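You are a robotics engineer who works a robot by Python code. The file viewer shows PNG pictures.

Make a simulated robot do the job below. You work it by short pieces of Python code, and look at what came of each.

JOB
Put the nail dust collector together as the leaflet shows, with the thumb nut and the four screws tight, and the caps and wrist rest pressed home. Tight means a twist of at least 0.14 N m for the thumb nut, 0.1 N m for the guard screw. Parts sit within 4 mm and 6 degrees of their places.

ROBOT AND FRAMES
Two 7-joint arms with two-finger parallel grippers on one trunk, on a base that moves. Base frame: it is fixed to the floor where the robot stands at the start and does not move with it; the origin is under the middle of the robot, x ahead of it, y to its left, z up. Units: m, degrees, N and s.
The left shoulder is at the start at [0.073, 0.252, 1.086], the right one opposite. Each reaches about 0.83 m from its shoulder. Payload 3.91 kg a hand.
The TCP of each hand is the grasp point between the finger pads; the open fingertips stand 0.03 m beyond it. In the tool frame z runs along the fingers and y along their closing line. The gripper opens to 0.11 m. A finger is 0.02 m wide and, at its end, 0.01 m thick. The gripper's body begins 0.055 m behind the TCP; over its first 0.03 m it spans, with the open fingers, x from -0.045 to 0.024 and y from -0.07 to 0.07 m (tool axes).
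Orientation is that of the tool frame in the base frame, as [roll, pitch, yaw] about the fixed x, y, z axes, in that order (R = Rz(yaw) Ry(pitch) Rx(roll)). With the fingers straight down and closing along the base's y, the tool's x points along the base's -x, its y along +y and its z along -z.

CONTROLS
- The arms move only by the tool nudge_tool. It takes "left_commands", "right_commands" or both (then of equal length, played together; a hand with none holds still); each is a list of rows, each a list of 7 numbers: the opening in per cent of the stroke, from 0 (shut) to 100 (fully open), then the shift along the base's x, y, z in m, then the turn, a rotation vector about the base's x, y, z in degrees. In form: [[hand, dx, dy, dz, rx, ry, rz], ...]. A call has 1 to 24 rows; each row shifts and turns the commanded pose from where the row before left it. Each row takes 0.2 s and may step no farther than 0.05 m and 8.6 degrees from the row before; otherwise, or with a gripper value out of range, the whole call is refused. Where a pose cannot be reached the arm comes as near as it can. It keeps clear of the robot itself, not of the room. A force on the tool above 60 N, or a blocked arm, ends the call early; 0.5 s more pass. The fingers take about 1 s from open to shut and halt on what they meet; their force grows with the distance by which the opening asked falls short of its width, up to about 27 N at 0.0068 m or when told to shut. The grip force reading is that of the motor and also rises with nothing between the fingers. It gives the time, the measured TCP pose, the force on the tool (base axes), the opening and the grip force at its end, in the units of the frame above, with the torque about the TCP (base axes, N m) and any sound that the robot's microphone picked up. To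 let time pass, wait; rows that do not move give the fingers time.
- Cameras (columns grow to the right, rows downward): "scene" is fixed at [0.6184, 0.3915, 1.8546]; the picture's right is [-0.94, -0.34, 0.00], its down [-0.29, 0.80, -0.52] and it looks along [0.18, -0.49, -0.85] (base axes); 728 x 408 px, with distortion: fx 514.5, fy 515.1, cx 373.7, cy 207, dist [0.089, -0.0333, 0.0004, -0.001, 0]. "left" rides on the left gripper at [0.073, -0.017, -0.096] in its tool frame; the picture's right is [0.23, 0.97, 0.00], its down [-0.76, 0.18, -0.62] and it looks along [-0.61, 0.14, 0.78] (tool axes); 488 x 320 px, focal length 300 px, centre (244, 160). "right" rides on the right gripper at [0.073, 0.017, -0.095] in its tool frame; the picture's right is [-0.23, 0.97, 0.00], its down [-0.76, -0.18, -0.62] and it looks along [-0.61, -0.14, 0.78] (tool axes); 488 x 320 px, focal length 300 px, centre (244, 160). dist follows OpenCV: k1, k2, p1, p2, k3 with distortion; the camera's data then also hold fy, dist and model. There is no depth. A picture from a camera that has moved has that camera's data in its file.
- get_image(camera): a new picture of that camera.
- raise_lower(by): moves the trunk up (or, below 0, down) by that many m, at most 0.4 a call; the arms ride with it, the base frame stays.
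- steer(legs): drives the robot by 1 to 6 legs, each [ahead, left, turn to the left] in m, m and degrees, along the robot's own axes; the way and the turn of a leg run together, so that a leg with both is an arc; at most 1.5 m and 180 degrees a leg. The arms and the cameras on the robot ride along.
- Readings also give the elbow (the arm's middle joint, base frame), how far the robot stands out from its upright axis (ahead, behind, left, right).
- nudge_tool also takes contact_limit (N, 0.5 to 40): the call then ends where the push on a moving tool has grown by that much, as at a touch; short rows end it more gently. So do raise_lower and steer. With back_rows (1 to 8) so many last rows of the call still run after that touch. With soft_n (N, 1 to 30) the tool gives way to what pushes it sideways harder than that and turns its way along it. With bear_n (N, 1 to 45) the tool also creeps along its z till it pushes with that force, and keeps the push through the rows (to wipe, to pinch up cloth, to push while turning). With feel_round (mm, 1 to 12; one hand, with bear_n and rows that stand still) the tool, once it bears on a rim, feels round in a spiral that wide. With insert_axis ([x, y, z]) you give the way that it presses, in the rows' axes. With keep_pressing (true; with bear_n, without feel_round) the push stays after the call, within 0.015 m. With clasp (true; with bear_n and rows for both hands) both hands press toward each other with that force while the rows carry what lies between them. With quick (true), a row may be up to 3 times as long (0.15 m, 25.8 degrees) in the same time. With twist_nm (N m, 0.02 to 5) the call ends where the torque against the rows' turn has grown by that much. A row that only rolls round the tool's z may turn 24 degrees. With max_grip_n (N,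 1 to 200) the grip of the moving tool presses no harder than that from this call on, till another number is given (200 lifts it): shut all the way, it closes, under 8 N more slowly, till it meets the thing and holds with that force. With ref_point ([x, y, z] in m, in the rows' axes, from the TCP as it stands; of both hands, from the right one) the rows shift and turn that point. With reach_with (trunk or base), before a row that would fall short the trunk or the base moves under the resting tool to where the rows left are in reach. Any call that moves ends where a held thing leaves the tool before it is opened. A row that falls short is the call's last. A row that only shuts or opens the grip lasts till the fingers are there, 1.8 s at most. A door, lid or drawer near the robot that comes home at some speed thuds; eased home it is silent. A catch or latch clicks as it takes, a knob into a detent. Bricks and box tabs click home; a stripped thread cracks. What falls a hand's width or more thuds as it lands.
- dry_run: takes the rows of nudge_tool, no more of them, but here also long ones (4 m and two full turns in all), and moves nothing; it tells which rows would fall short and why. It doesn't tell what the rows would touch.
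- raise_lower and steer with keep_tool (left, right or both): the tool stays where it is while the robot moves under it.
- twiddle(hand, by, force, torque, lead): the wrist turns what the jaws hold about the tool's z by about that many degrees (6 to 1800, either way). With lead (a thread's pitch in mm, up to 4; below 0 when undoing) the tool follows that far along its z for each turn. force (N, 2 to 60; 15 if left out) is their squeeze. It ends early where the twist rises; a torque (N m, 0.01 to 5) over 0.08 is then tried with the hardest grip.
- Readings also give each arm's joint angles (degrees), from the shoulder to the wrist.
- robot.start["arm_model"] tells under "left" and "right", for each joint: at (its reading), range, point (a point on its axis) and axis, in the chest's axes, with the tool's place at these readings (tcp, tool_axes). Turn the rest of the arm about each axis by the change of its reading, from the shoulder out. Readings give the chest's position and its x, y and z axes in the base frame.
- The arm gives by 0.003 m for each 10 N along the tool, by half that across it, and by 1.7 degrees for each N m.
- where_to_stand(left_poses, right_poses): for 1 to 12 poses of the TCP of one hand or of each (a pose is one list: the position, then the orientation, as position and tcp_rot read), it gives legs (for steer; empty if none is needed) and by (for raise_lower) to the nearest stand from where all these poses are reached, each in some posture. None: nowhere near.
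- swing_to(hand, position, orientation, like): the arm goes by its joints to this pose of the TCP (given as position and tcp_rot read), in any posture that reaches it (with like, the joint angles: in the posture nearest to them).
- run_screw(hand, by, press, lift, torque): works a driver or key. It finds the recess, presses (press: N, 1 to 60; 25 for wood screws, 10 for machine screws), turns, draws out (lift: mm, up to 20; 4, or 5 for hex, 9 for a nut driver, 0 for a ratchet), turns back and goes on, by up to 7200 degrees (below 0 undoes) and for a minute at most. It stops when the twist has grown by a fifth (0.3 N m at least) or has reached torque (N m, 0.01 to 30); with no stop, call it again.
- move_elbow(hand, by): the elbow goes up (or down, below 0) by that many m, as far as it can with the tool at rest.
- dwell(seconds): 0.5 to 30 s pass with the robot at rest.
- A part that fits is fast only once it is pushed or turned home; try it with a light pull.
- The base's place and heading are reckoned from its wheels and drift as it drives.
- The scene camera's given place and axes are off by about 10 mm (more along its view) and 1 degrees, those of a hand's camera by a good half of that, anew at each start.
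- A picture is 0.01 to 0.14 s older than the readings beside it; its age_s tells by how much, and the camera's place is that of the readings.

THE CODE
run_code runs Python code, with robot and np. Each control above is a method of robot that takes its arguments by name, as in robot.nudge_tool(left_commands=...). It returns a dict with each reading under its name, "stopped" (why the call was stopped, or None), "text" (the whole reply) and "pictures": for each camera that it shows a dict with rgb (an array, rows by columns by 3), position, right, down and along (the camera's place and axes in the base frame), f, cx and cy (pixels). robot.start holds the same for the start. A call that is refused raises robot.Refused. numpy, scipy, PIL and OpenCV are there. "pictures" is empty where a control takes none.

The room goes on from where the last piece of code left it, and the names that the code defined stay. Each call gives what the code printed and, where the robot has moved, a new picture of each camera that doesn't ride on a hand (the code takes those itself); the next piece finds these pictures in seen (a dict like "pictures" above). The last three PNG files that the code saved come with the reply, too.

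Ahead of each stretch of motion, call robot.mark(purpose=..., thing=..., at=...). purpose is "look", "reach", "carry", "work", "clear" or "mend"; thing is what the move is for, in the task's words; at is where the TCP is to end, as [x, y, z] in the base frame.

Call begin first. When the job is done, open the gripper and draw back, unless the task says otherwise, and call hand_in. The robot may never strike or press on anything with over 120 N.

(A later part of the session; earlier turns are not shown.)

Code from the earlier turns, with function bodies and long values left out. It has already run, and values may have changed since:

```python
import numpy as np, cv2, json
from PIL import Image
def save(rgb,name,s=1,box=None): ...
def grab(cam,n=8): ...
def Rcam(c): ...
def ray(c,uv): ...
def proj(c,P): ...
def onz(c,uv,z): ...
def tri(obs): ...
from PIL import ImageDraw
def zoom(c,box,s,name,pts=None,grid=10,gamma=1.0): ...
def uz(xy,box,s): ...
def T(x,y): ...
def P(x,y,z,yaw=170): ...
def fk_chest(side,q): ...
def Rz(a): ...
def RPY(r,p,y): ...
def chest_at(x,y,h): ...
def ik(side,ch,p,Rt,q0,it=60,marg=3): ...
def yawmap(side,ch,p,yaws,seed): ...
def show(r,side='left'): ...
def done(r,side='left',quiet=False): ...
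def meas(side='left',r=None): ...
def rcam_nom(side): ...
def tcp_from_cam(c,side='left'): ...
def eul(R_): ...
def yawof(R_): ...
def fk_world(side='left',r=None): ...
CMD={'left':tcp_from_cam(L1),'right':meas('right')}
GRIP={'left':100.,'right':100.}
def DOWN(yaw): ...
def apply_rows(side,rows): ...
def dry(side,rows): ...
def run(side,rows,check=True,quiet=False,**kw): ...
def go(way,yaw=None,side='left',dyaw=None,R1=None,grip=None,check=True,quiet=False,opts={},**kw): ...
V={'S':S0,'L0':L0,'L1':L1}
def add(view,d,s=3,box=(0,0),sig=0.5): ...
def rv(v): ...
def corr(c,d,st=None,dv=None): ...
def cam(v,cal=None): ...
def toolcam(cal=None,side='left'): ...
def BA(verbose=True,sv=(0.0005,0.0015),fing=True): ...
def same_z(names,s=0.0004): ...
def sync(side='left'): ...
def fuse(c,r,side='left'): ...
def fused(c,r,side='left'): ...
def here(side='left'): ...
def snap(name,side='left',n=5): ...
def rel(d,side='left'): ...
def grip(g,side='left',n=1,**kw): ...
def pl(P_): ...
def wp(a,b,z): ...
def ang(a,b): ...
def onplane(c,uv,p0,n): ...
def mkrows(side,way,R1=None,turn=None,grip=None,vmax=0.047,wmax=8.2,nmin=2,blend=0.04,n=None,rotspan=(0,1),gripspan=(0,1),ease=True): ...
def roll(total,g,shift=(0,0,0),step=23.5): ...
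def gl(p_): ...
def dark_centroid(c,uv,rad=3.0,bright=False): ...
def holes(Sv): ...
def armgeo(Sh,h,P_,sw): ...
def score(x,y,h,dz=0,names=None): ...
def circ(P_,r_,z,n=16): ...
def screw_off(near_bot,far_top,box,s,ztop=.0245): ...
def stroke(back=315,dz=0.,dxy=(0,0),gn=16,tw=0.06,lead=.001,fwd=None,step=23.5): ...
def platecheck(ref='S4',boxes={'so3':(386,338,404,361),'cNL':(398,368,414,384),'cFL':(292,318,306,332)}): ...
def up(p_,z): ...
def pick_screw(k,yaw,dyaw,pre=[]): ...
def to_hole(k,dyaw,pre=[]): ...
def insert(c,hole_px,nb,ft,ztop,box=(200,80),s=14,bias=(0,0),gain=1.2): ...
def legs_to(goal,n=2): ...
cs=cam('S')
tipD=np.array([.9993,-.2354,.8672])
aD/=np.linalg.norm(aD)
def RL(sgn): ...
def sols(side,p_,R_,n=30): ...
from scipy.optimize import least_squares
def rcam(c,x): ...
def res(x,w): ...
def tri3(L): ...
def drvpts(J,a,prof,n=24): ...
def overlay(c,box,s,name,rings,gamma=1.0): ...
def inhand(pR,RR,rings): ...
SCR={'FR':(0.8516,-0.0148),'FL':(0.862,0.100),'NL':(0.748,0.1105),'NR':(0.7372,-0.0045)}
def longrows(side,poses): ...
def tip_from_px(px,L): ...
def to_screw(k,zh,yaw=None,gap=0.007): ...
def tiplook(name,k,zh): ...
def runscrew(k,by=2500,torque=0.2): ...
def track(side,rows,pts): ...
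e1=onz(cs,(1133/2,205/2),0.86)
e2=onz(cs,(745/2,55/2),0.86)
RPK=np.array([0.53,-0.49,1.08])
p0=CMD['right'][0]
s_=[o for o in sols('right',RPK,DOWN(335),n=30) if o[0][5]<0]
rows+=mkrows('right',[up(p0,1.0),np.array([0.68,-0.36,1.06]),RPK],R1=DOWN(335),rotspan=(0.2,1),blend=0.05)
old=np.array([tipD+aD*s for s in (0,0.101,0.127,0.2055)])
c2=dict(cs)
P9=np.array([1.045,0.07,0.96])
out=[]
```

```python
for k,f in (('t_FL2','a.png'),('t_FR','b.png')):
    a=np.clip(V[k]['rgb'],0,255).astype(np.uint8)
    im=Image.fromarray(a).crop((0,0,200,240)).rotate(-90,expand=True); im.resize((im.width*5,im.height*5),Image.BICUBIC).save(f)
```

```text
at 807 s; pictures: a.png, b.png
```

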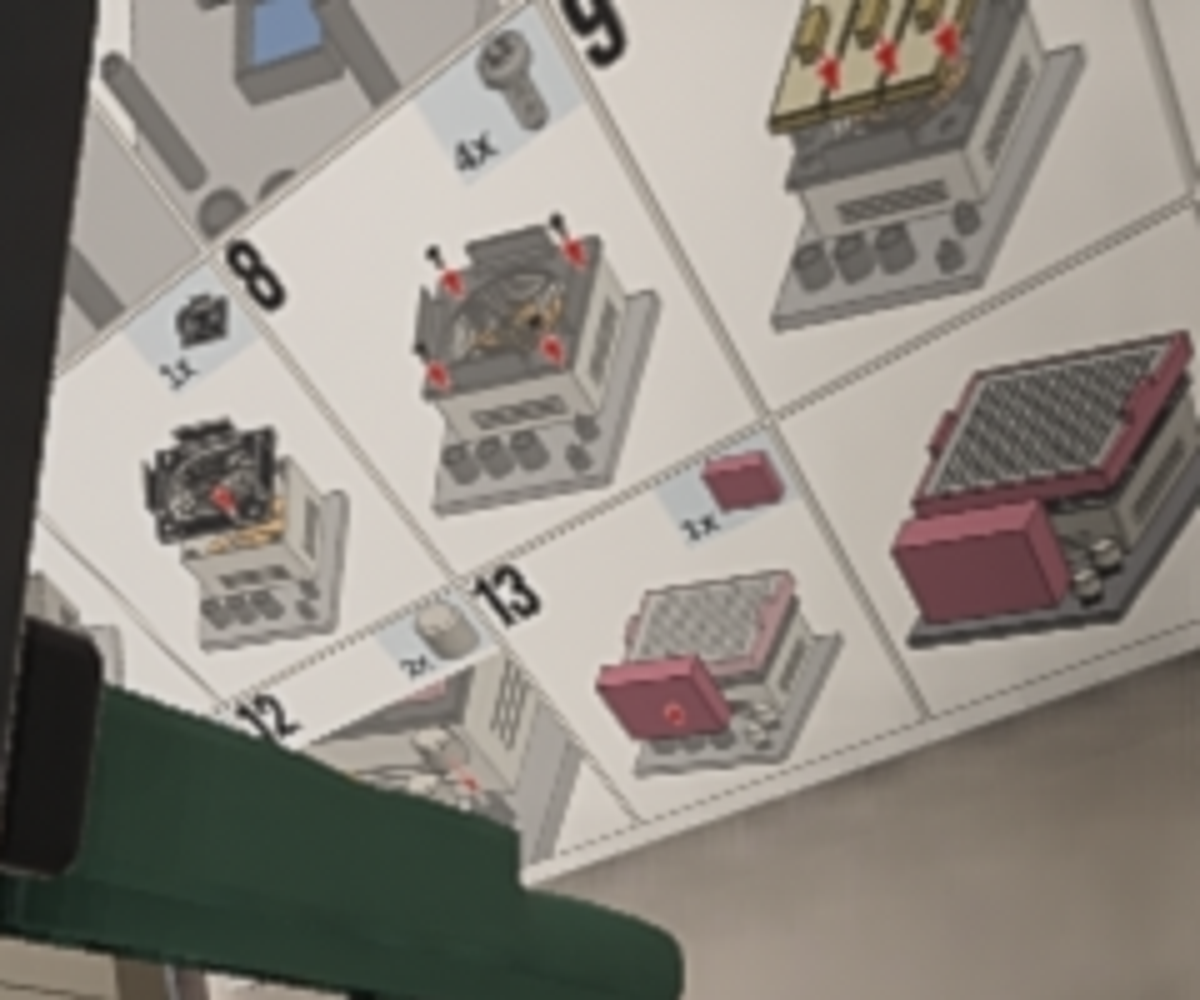

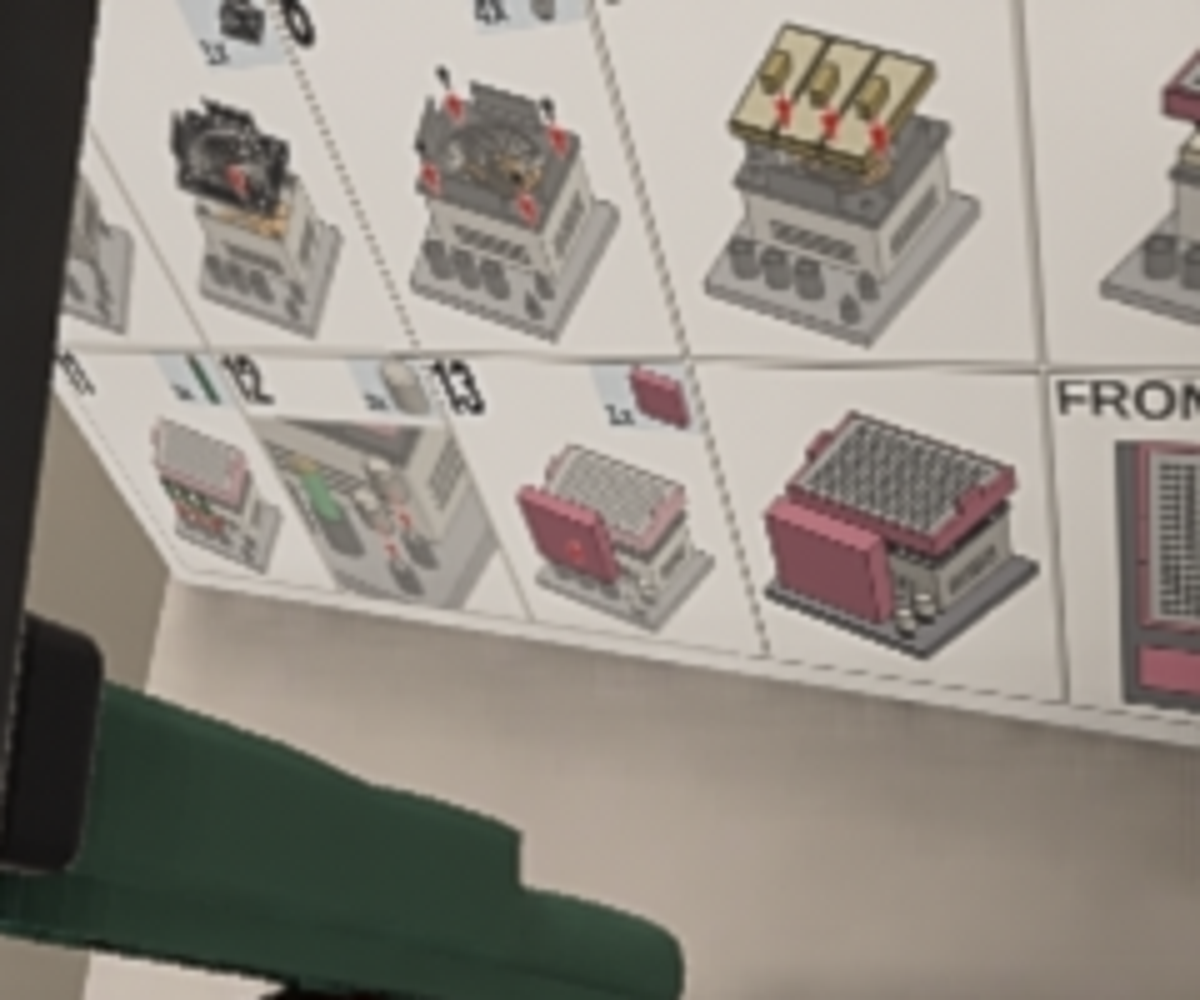

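```python
zoom(c2,(415,175,480,245),14,'a.png',grid=5)
zoom(c2,(300,85,360,142),16,'b.png',grid=5)
def views_of(P_,maxd=0.45,ymax=235):
    out=[]
    for k,v in V.items():
        if k[0] in 'Ll' or k.startswith('t_'):
            try:
                c_=cam(v); d_=(np.array(P_)-c_['position'])@c_['along']; q=proj(c_,np.array(P_))[0]
                if 0<d_<maxd and 15<q[0]<473 and 15<q[1]<ymax: out.append((round(float(d_),3),k,q.round().tolist()))
            except Exception as e: pass
    return sorted(out)
for nm,P_ in dict(f3=(0.678,-0.223,0.88),f2=(0.606,-0.546,0.88),f1=(1.034,-0.388,0.88),gr=(0.885,-0.363,0.885),wr=(1.07,-0.25,0.93)).items(): print(nm,views_of(P_)[:10])
```

```text
f3 [(0.176, 'L69', [168.0, 206.0]), (0.183, 'L62', [229.0, 217.0]), (0.187, 'L58', [285.0, 222.0]), (0.192, 'L43', [342.0, 232.0]), (0.206, 'L42', [335.0, 212.0]), (0.219, 'L68', [181.0, 151.0]), (0.223, 'L8', [438.0, 68.0]), (0.279, 'L64', [335.0, 162.0]), (0.28, 'L63', [337.0, 162.0]), (0.288, 'L40', [433.0, 209.0])]
f2 []
f1 [(0.166, 'L24', [39.0, 124.0]), (0.392, 'L7', [156.0, 197.0])]
gr [(0.196, 'L34', [30.0, 170.0]), (0.225, 'L33', [58.0, 139.0]), (0.31, 'L3', [453.0, 223.0]), (0.351, 'L7', [264.0, 165.0]), (0.372, 'l_ho3', [373.0, 199.0]), (0.372, 'l_ho4', [372.0, 199.0]), (0.373, 'l_ho2', [372.0, 199.0]), (0.381, 'l_back', [370.0, 192.0]), (0.387, 'L2', [456.0, 172.0])]
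wr []
at 807 s; pictures: a.png, b.png
```

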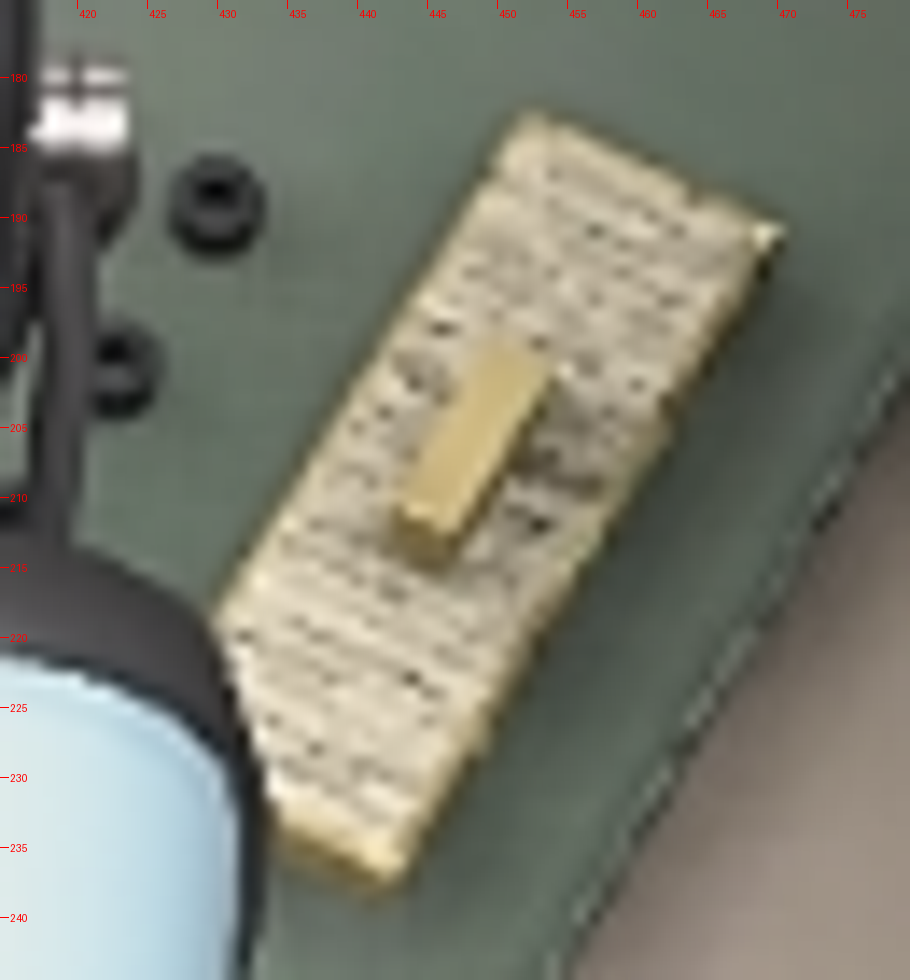

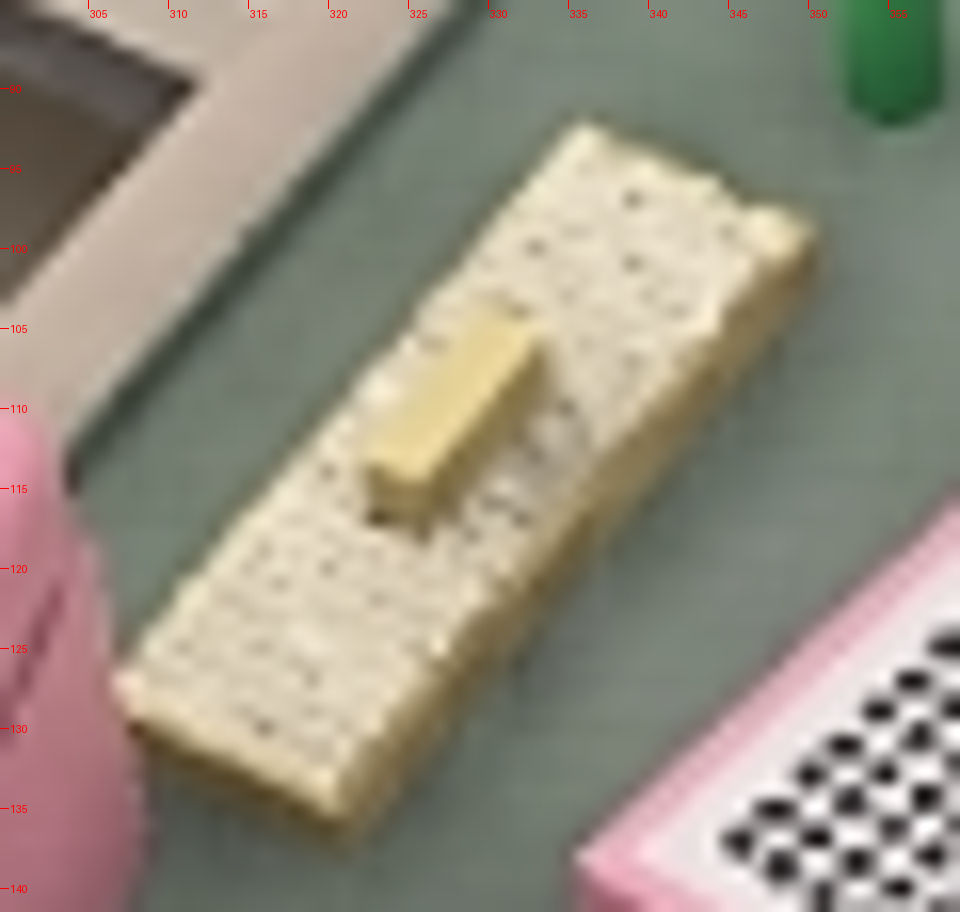

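```python
ZT=0.8643
def box_edges(c,R_,dims,z0,z1):
    l,w=dims; q=np.array([[l/2,w/2],[l/2,-w/2],[-l/2,-w/2],[-l/2,w/2]])
    lo=np.array([c+R_@np.array([a,b,z0]) for a,b in q]); hi=np.array([c+R_@np.array([a,b,z1]) for a,b in q])
    return [lo,hi]+[np.array([lo[i],hi[i]]) for i in range(4)]
def filt_rings(c,R_,D):
    return box_edges(c,R_,D[0:2],0,D[2])+box_edges(c,R_,D[3:5],D[2],D[2]+D[5])
def fpt(pose,D,kind,sl,sw,lev):
    l,w,z=(D[0],D[1],lev*D[2]) if kind=='b' else (D[3],D[4],D[2]+lev*D[5])
    return np.array([pose[0],pose[1],ZT])+Rz(pose[2])@np.array([sl*l/2,sw*w/2,z])
# filter frame: x along length (azimuth pose[2], pointing to +y side), y = to -x world
FOBS=[('f3',cs,'b',-1,-1,1,(451.7,181.9)),('f3',cs,'b',-1,1,1,(470.7,190.6)),('f3',cs,'b',1,1,1,(442.6,237.5)),
('f3',cs,'t',-1,-1,1,(449.7,198.3)),('f3',cs,'t',-1,1,1,(454.3,200.3)),('f3',cs,'t',1,1,1,(446.5,212.5)),('f3',cs,'t',1,-1,1,(442.3,210.7)),('f3',cs,'t',1,1,0,(445.8,215.6)),
('f1',cs,'b',-1,-1,1,(335.7,91.7)),('f1',cs,'b',-1,1,1,(350.6,98.6)),('f1',cs,'b',1,1,1,(321,135)),('f1',cs,'b',1,-1,1,(305.8,128)),('f1',cs,'b',1,1,0,(321.5,138)),
('f1',cs,'t',-1,-1,1,(329.5,103)),('f1',cs,'t',-1,1,1,(333.5,105.3)),('f1',cs,'t',1,1,1,(325.8,114.8)),('f1',cs,'t',1,-1,1,(322,113.3)),('f1',cs,'t',1,1,0,(326,118.2))]
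FP={'f3':[0.678,-0.223,80.],'f1':[1.034,-0.388,80.],'f2':[0.606,-0.546,80.]}; FD=np.array([0.137,0.045,0.010,0.035,0.010,0.012])
def fitF(obs,fixD=False):
    global FD
    names=sorted({o[0] for o in obs})
    def res(x):
        D=FD if fixD else x[-6:]
        return np.concatenate([(proj(o[1],fpt(x[3*names.index(o[0]):3*names.index(o[0])+3],D,*o[2:6]))[0]-o[6]) for o in obs]+[(x[-6:]-FD)*10])
    s_=least_squares(res,np.r_[np.concatenate([FP[n] for n in names]),FD],x_scale=np.r_[[0.001,0.001,1]*len(names),[0.001]*6])
    for i,n in enumerate(names): FP[n]=s_.x[3*i:3*i+3]
    if not fixD: FD=s_.x[-6:]
    print({n:np.round(FP[n],4).tolist() for n in names},np.round(FD*1000,1),'rms',np.sqrt(np.mean(s_.fun[:-6]**2)).round(2)); return s_
s_=fitF(FOBS)
def fr(n): return filt_rings(np.array([FP[n][0],FP[n][1],ZT]),Rz(FP[n][2]),FD)
overlay(cam(V['L68']),(60,60,330,240),4,'a.png',fr('f3'))
overlay(cam(V['L8']),(330,0,488,170),6,'b.png',fr('f3'))
overlay(cam(V['L64']),(250,90,420,240),6,'c.png',fr('f3'))
```

```text
{'f1': [1.0356, -0.3902, 80.2744], 'f3': [0.6791, -0.2222, 79.4937]} [138.4  45.9  10.5  36.5  10.6  13.8] rms 0.24
at 807 s; pictures: a.png, b.png, c.png
```

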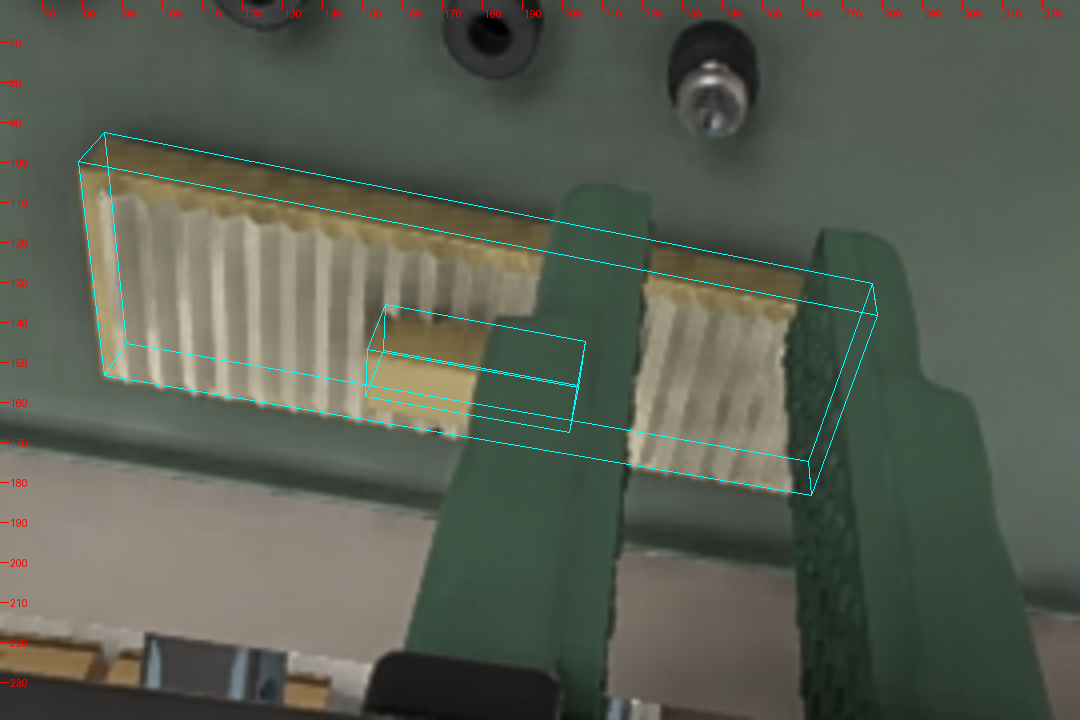

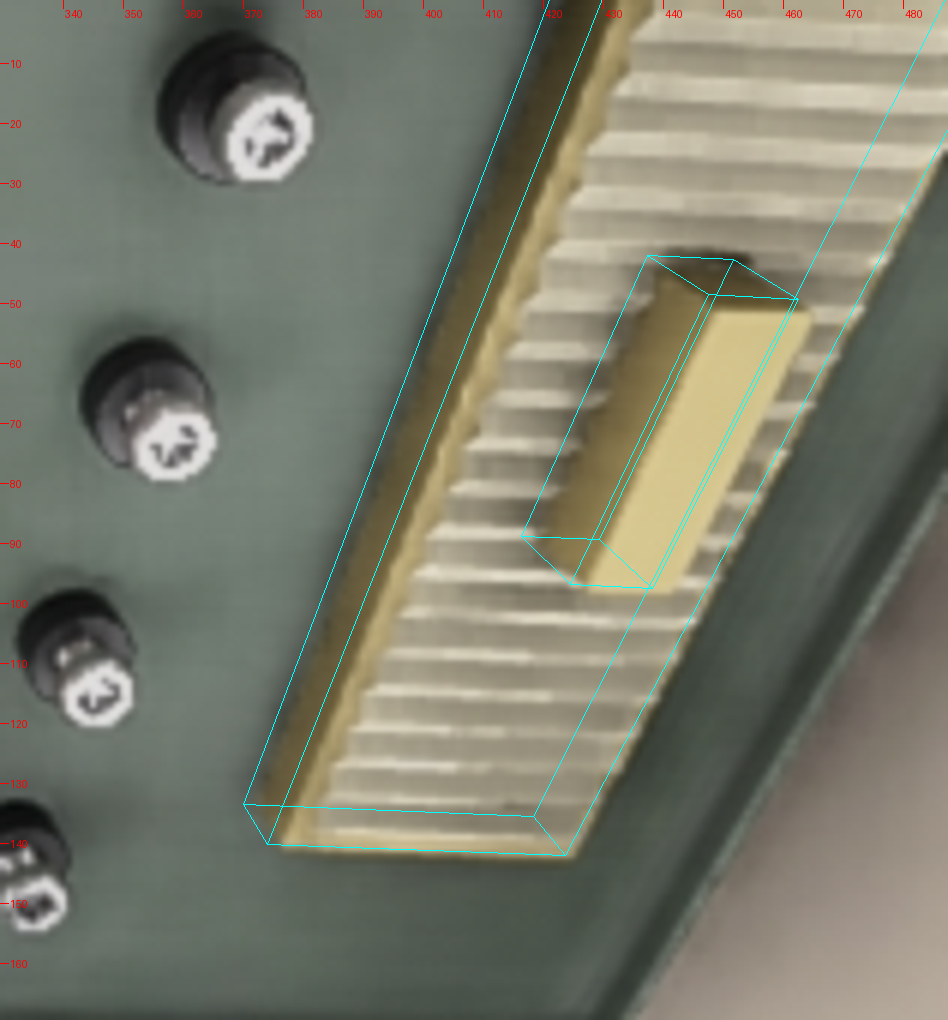

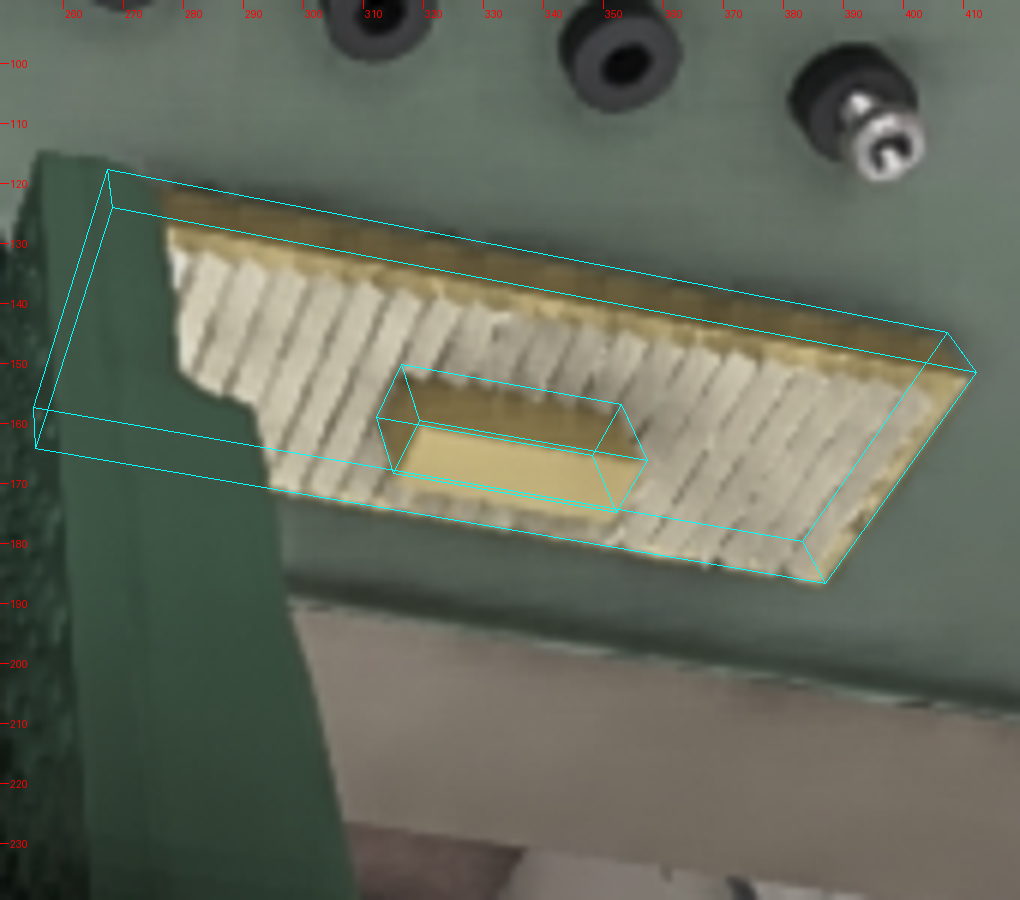

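```python
c68,c8,c64=cam(V['L68']),cam(V['L8']),cam(V['L64'])
FOBS+=[('f3',c68,'b',1,-1,1,(79.5,101.5)),('f3',c68,'b',1,1,1,(85.3,153.5)),('f3',c68,'t',1,-1,1,(151.2,147.5)),('f3',c68,'t',1,1,1,(151,161)),
('f3',c8,'b',1,-1,1,(376.5,141)),('f3',c8,'b',1,1,1,(425.3,142.5)),('f3',c8,'t',-1,-1,1,(448.5,51.2)),('f3',c8,'t',-1,1,1,(464.5,51.2)),('f3',c8,'t',1,1,1,(441.2,98.5)),('f3',c8,'t',1,-1,1,(427,97.8)),
('f3',c64,'b',-1,-1,1,(411.3,152)),('f3',c64,'b',-1,1,1,(386.7,186.8)),('f3',c64,'b',-1,-1,0,(406.5,145)),('f3',c64,'t',1,-1,1,(312.7,159.5)),('f3',c64,'t',-1,-1,1,(356.5,166.3)),('f3',c64,'t',-1,1,1,(351.5,177))]
s_=fitF(FOBS)
sc=np.array(list(SCR.values())); GC=sc.mean(0); print(GC,pl(np.r_[GC,0.94]))
v=(sc[0]+sc[1]-sc[2]-sc[3]); w=(sc[1]+sc[2]-sc[0]-sc[3]); GY=(np.degrees(np.arctan2(v[1],v[0]))+np.degrees(np.arctan2(w[1],w[0]))-90)/2; print(GY)
def gw(a,b,z): return np.r_[GC,0]+Rz(GY)@np.array([a,b,z])
def guard_rings():
    out=[np.array([gw(a*0.074,b*0.074,0.9423) for a,b in ((1,1),(1,-1),(-1,-1),(-1,1))])]
    for k in range(4):
        R_=Rz(GY+90*k); c0=np.r_[GC,0]
        out+=box_edges(c0+R_@[0.07225,0,0],R_,(0.0035,0.07),0.9423,0.9645)[1:]
        out+=box_edges(c0+R_@[0.06525,0,0],R_,(0.0105,0.07),0.9423,0.947)[1:]
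    return out
cl=cam(V['l_guard8']); overlay(cl,(45,0,290,215),4.4,'a.png',guard_rings(),gamma=0.6)
```

```text
{'f1': [1.0357, -0.3904, 80.3423], 'f3': [0.6779, -0.2212, 80.0977]} [138.7  45.4   9.9  36.4  11.2  14.6] rms 0.87
[0.7997 0.0478] [-0.0004  0.0004  0.94  ]
-5.237164645640377
at 807 s; pictures: a.png
```

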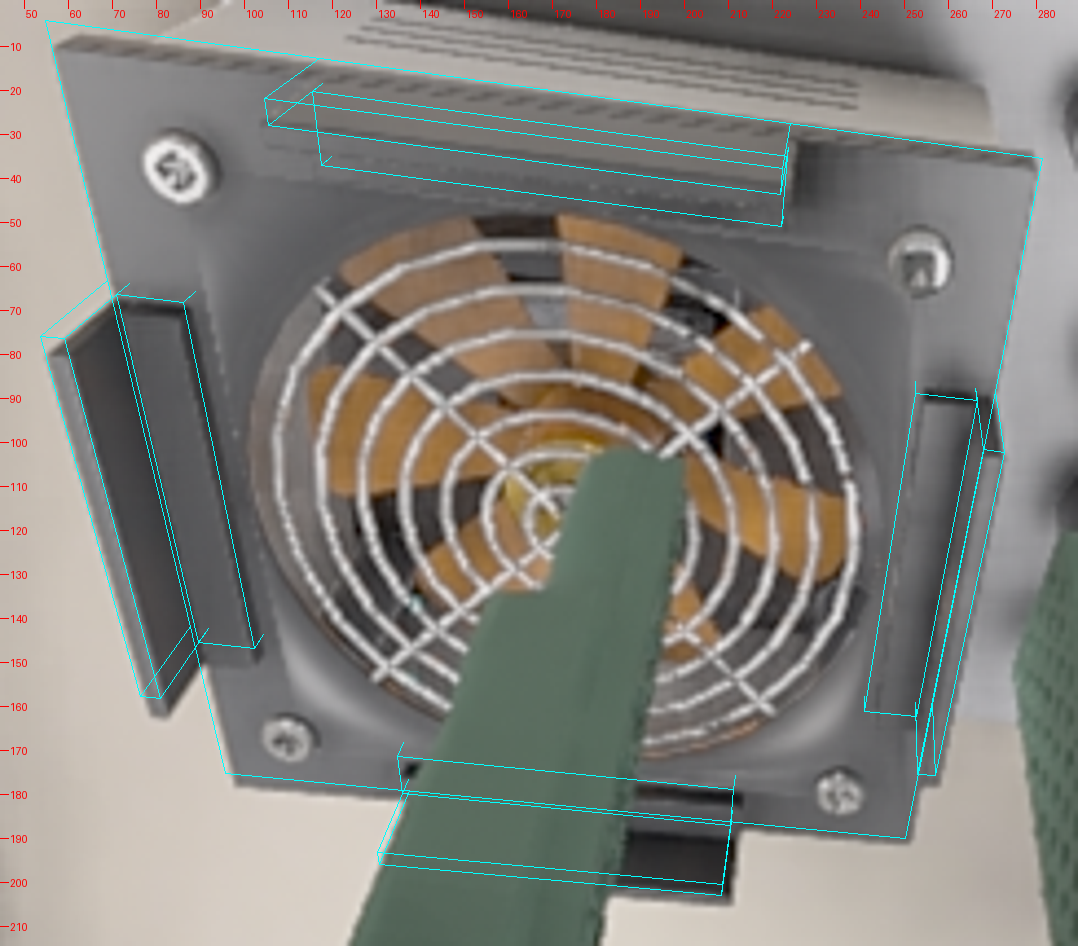

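```python
ZF=0.9078
g3=np.array([FP['f3'][0],FP['f3'][1],ZF])
robot.mark(purpose='reach',thing='filter (first)',at=[float(x) for x in g3])
r=go([up(g3,1.02),up(g3,0.935)],yaw=FP['f3'][2]+180,grip=28,blend=0.06)
cl=snap('f3_hov'); overlay(cl,(140,0,340,220),5,'a.png',fr('f3'))
```

```text
t 809.5 stopped: None
  left position=[0.678, -0.2206, 0.9341] tcp_rot=[-179.7, 0.3, -100.2] wrist_force=[0.5, -0.7, -0.1] torque=[0.0, -0.03, 0.03] width=0.0315 grasp_force=0.1 joint angles=[142.7, -2.9, -104.8, 91.2, -68.5, 75.0, -6.5] elbow=[0.6652, 0.0769, 1.1954]
  >> left joints allow a turn about the tool's z of: [170.0, -160.0]
  cam-tcp [ 0.6783 -0.2209  0.9336] yaw 259.9 minus cmd mm [ 0.5  0.3 -1.4] deg [ 0.23 -0.43 -0.18]
at 810 s; pictures: scene, a.png
```

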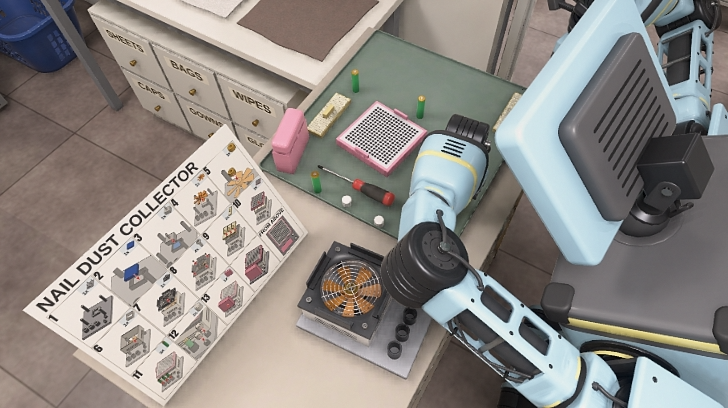

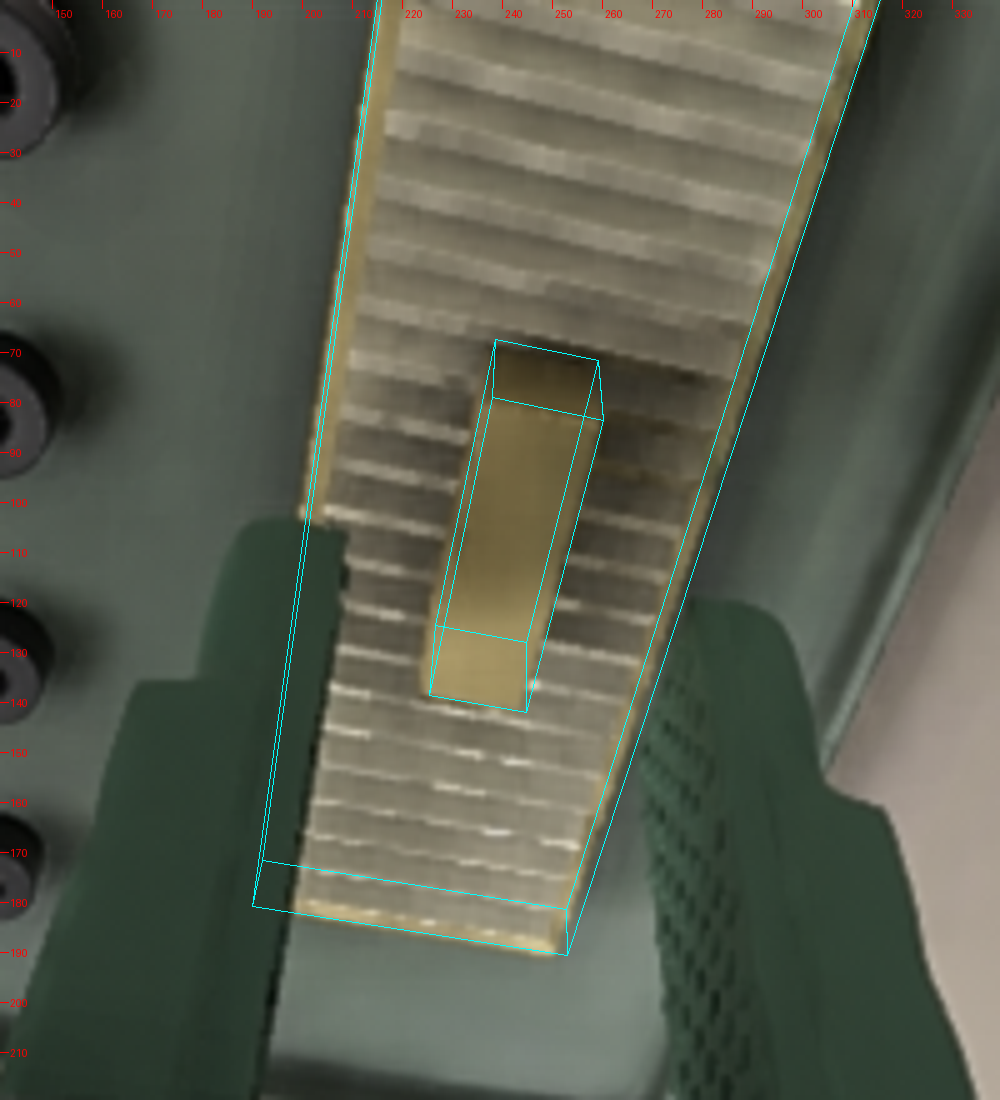

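```python
r=go([g3+np.array([0.0002,0,0.0008])],vmax=0.012)
r=grip(0,n=1,max_grip_n=18)
cl=snap('f3_grip'); overlay(cl,(140,0,340,235),4.6,'a.png',fr('f3'))
PICK=here('left')
```

```text
t 810.8 stopped: None
  left position=[0.6776, -0.22, 0.9082] tcp_rot=[-179.7, 0.3, -100.2] wrist_force=[0.3, 0.1, 1.6] torque=[-0.01, 0.06, -0.02] width=0.0315 grasp_force=0.0 joint angles=[140.5, -3.4, -106.6, 91.6, -70.7, 72.9, -5.7] elbow=[0.6724, 0.0787, 1.181]
  >> left joints allow a turn about the tool's z of: [170.0, -150.0]
  cam-tcp [ 0.6777 -0.2204  0.9084] yaw 259.9 minus cmd mm [-0.4  0.8 -0.2] deg [ 0.22 -0.43 -0.18]
t 812.2 stopped: None
  left position=[0.6781, -0.2199, 0.9082] tcp_rot=[-179.8, 0.1, -100.1] wrist_force=[-0.6, -0.8, 2.1] torque=[0.04, 0.04, -0.01] width=0.0111 grasp_force=18.0 joint angles=[140.3, -3.3, -106.5, 91.4, -70.6, 73.0, -6.0] elbow=[0.6727, 0.0767, 1.1798]
  >> left joints allow a turn about the tool's z of: [170.0, -150.0]
  cam-tcp [ 0.678  -0.2201  0.9081] yaw 259.9 minus cmd mm [-0.1  1.1 -0.5] deg [ 0.07 -0.2  -0.17]
at 812 s; pictures: scene, a.png
```

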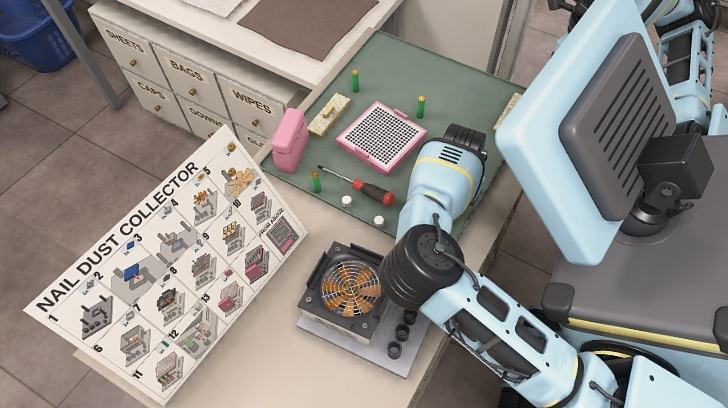

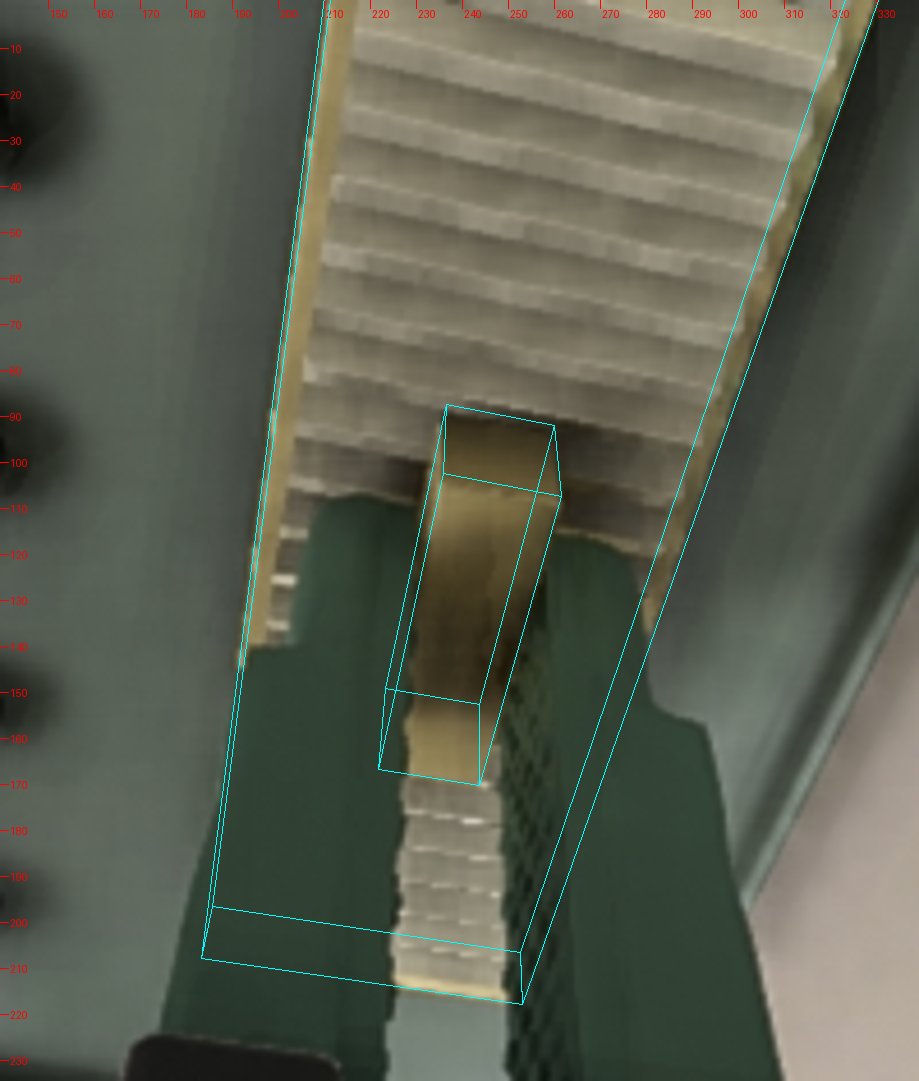

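```python
def set_hold(cW,RW):
    p,R_=here('left'); return (R_.T@(cW-p),R_.T@RW)
HOLD=set_hold(np.array([FP['f3'][0]+0.0004,FP['f3'][1],ZT]),Rz(FP['f3'][2])); print(HOLD[0],eul(HOLD[1]))
def held():
    p,R_=here('left'); return p+R_@HOLD[0],R_@HOLD[1]
def tcp_for(cW,yaw_tool):
    return np.array(cW)-DOWN(yaw_tool)@HOLD[0]
tgt=tcp_for(gw(0,0.0465,0.9705),360+GY); print(tgt)
robot.mark(purpose='carry',thing='filter (first)',at=[float(x) for x in up(tgt,0.991)])
r=go([up(g3,1.03),up(tgt,1.03),tgt],dyaw=(360+GY-yawof(CMD['left'][1])),rotspan=(0.12,0.9),blend=0.05)
cl=snap('f3_over'); cF,RF=held()
overlay(cl,(110,0,488,240),2.8,'a.png',guard_rings()+filt_rings(cF,RF,FD)[:2],gamma=0.6)
print(Rz(-GY)@(cF-np.r_[GC,0]))
```

```text
[ 0.0012 -0.0004  0.0438] [-179.8112   -0.0995  179.8301]
[0.8028 0.0938 1.0143]
t 816.3 stopped: None
  left position=[0.8029, 0.0946, 1.0136] tcp_rot=[-179.6, 0.1, -5.4] wrist_force=[-0.3, -1.4, -0.6] torque=[0.0, -0.01, 0.0] width=0.011 grasp_force=18.0 joint angles=[152.6, 41.9, -113.9, 98.8, -67.3, 85.8, 50.8] elbow=[0.6112, 0.3333, 1.2164]
  >> left joints allow a turn about the tool's z of: [220.0, -130.0]
  cam-tcp [0.803  0.0934 1.0132] yaw 354.7 minus cmd mm [ 0.3 -0.4 -1. ] deg [ 0.41  0.12 -0.11]
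[0.0002 0.0464 0.9695]
at 816 s; pictures: scene, a.png
```

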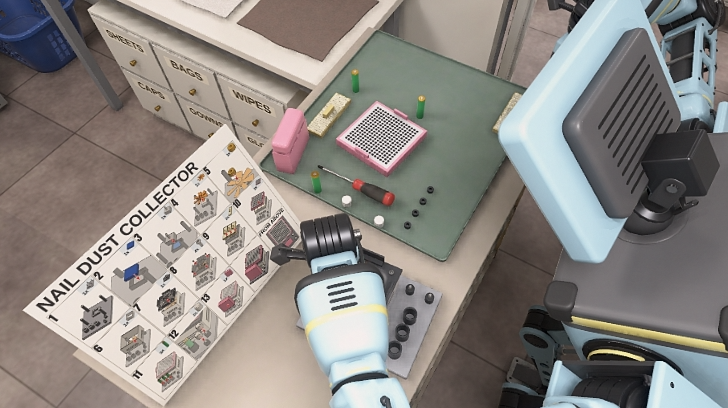

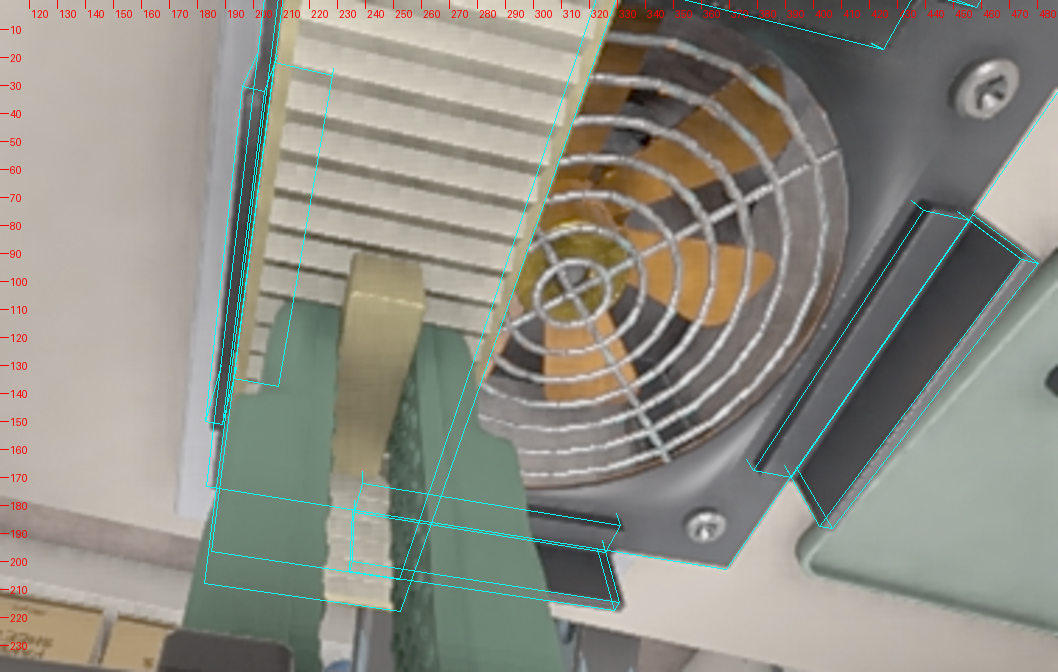

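```python
cl=snap('f3_over',n=10)
def dots(c,box,s,name,rings,gamma=0.6,step=14):
    zoom(c,box,s,name,grid=10,gamma=gamma); im=Image.open(name); d=ImageDraw.Draw(im)
    for R_ in rings:
        q=(proj(c,R_)-np.array(box[:2])+.5)*s; q=np.r_[q,q[:1]] if len(q)>2 else q
        for a,b in zip(q[:-1],q[1:]):
            n=max(1,int(np.linalg.norm(b-a)/step))
            for t in np.linspace(0,1,n+1): x,y=a+(b-a)*t; d.ellipse([x-1,y-1,x+1,y+1],fill=(255,0,255))
    im.save(name)
def fence_tops(ks=range(4)):
    out=[]
    for k in ks:
        R_=Rz(GY+90*k); out.append(box_edges(np.r_[GC,0]+R_@[0.07225,0,0],R_,(0.0035,0.07),0.9423,0.9645)[1])
    return out
dots(cl,(175,15,235,165),7,'a.png',fence_tops())
dots(cl,(290,165,420,230),8,'b.png',fence_tops())
dots(cl,(415,60,488,130),12,'c.png',fence_tops())
```

```text
at 816 s; pictures: a.png, b.png, c.png
```

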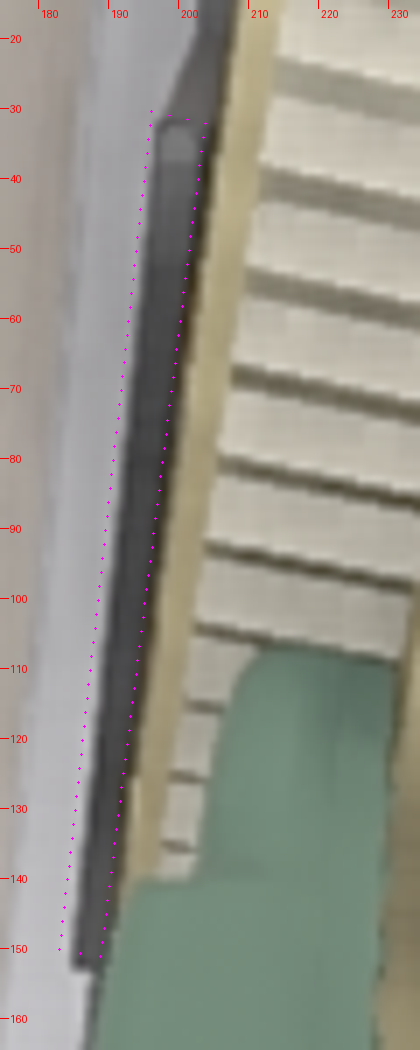

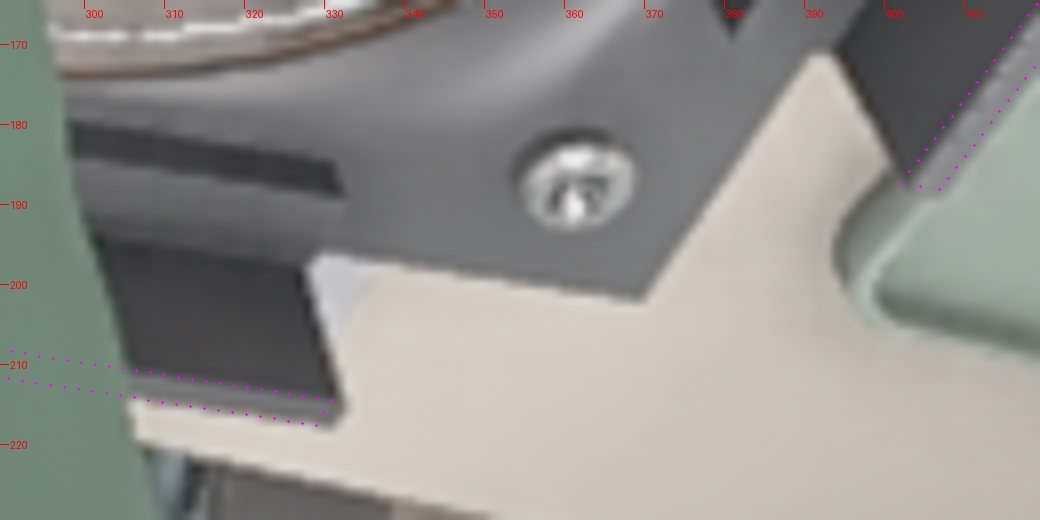

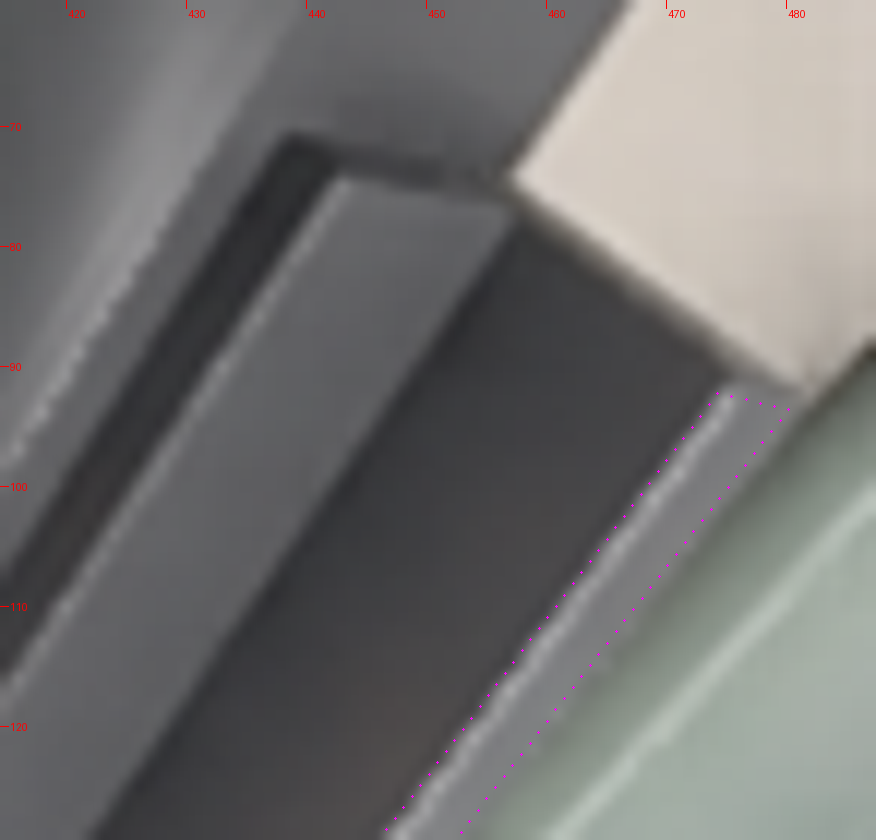

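```python
p0=CMD['left'][0]
def lower(first,total,lim=3,step=0.004):
    rows=[[GRIP['left'],float(first[0]),float(first[1]),-0.002,0,0,0]]+[[GRIP['left'],0,0,-step,0,0,0]]*int(np.ceil((total-0.002)/step))
    return run('left',rows,contact_limit=lim)
r=lower(Rz(GY)@[0,-0.001,0],0.027)
cF,RF=held(); print('filter in guard frame',Rz(-GY)@(cF-np.r_[GC,0]))
cl=snap('f3_down'); overlay(cl,(110,0,488,240),2.8,'a.png',fence_tops()+filt_rings(cF,RF,FD)[:2],gamma=0.6)
```

```text
t 818.2 stopped: stopped in row 7 (left hand): the force on the tool changed by as much as was asked; the commanded pose now lies on the row's line, as far along as the tool got
  left position=[0.8021, 0.0929, 0.9953] tcp_rot=[-179.7, 0.1, -5.4] wrist_force=[0.3, -0.1, 0.0] torque=[-0.05, 0.08, 0.0] width=0.011 grasp_force=18.0 joint angles=[150.7, 42.2, -114.3, 100.2, -69.0, 83.8, 51.8] elbow=[0.6125, 0.3337, 1.2094]
  >> left joints allow a turn about the tool's z of: [220.0, -130.0] | stopped in row 7 (left hand): the force on the tool changed by as much as was asked; the commanded pose now lies on the row's line, as far along as the tool got
  cam-tcp [0.8019 0.0924 0.9944] yaw 354.6 minus cmd mm [-0.8 -0.5 10.1] deg [ 0.35  0.14 -0.12]
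filter in guard frame [-0.0009  0.0452  0.9506]
at 818 s; pictures: scene, a.png
```

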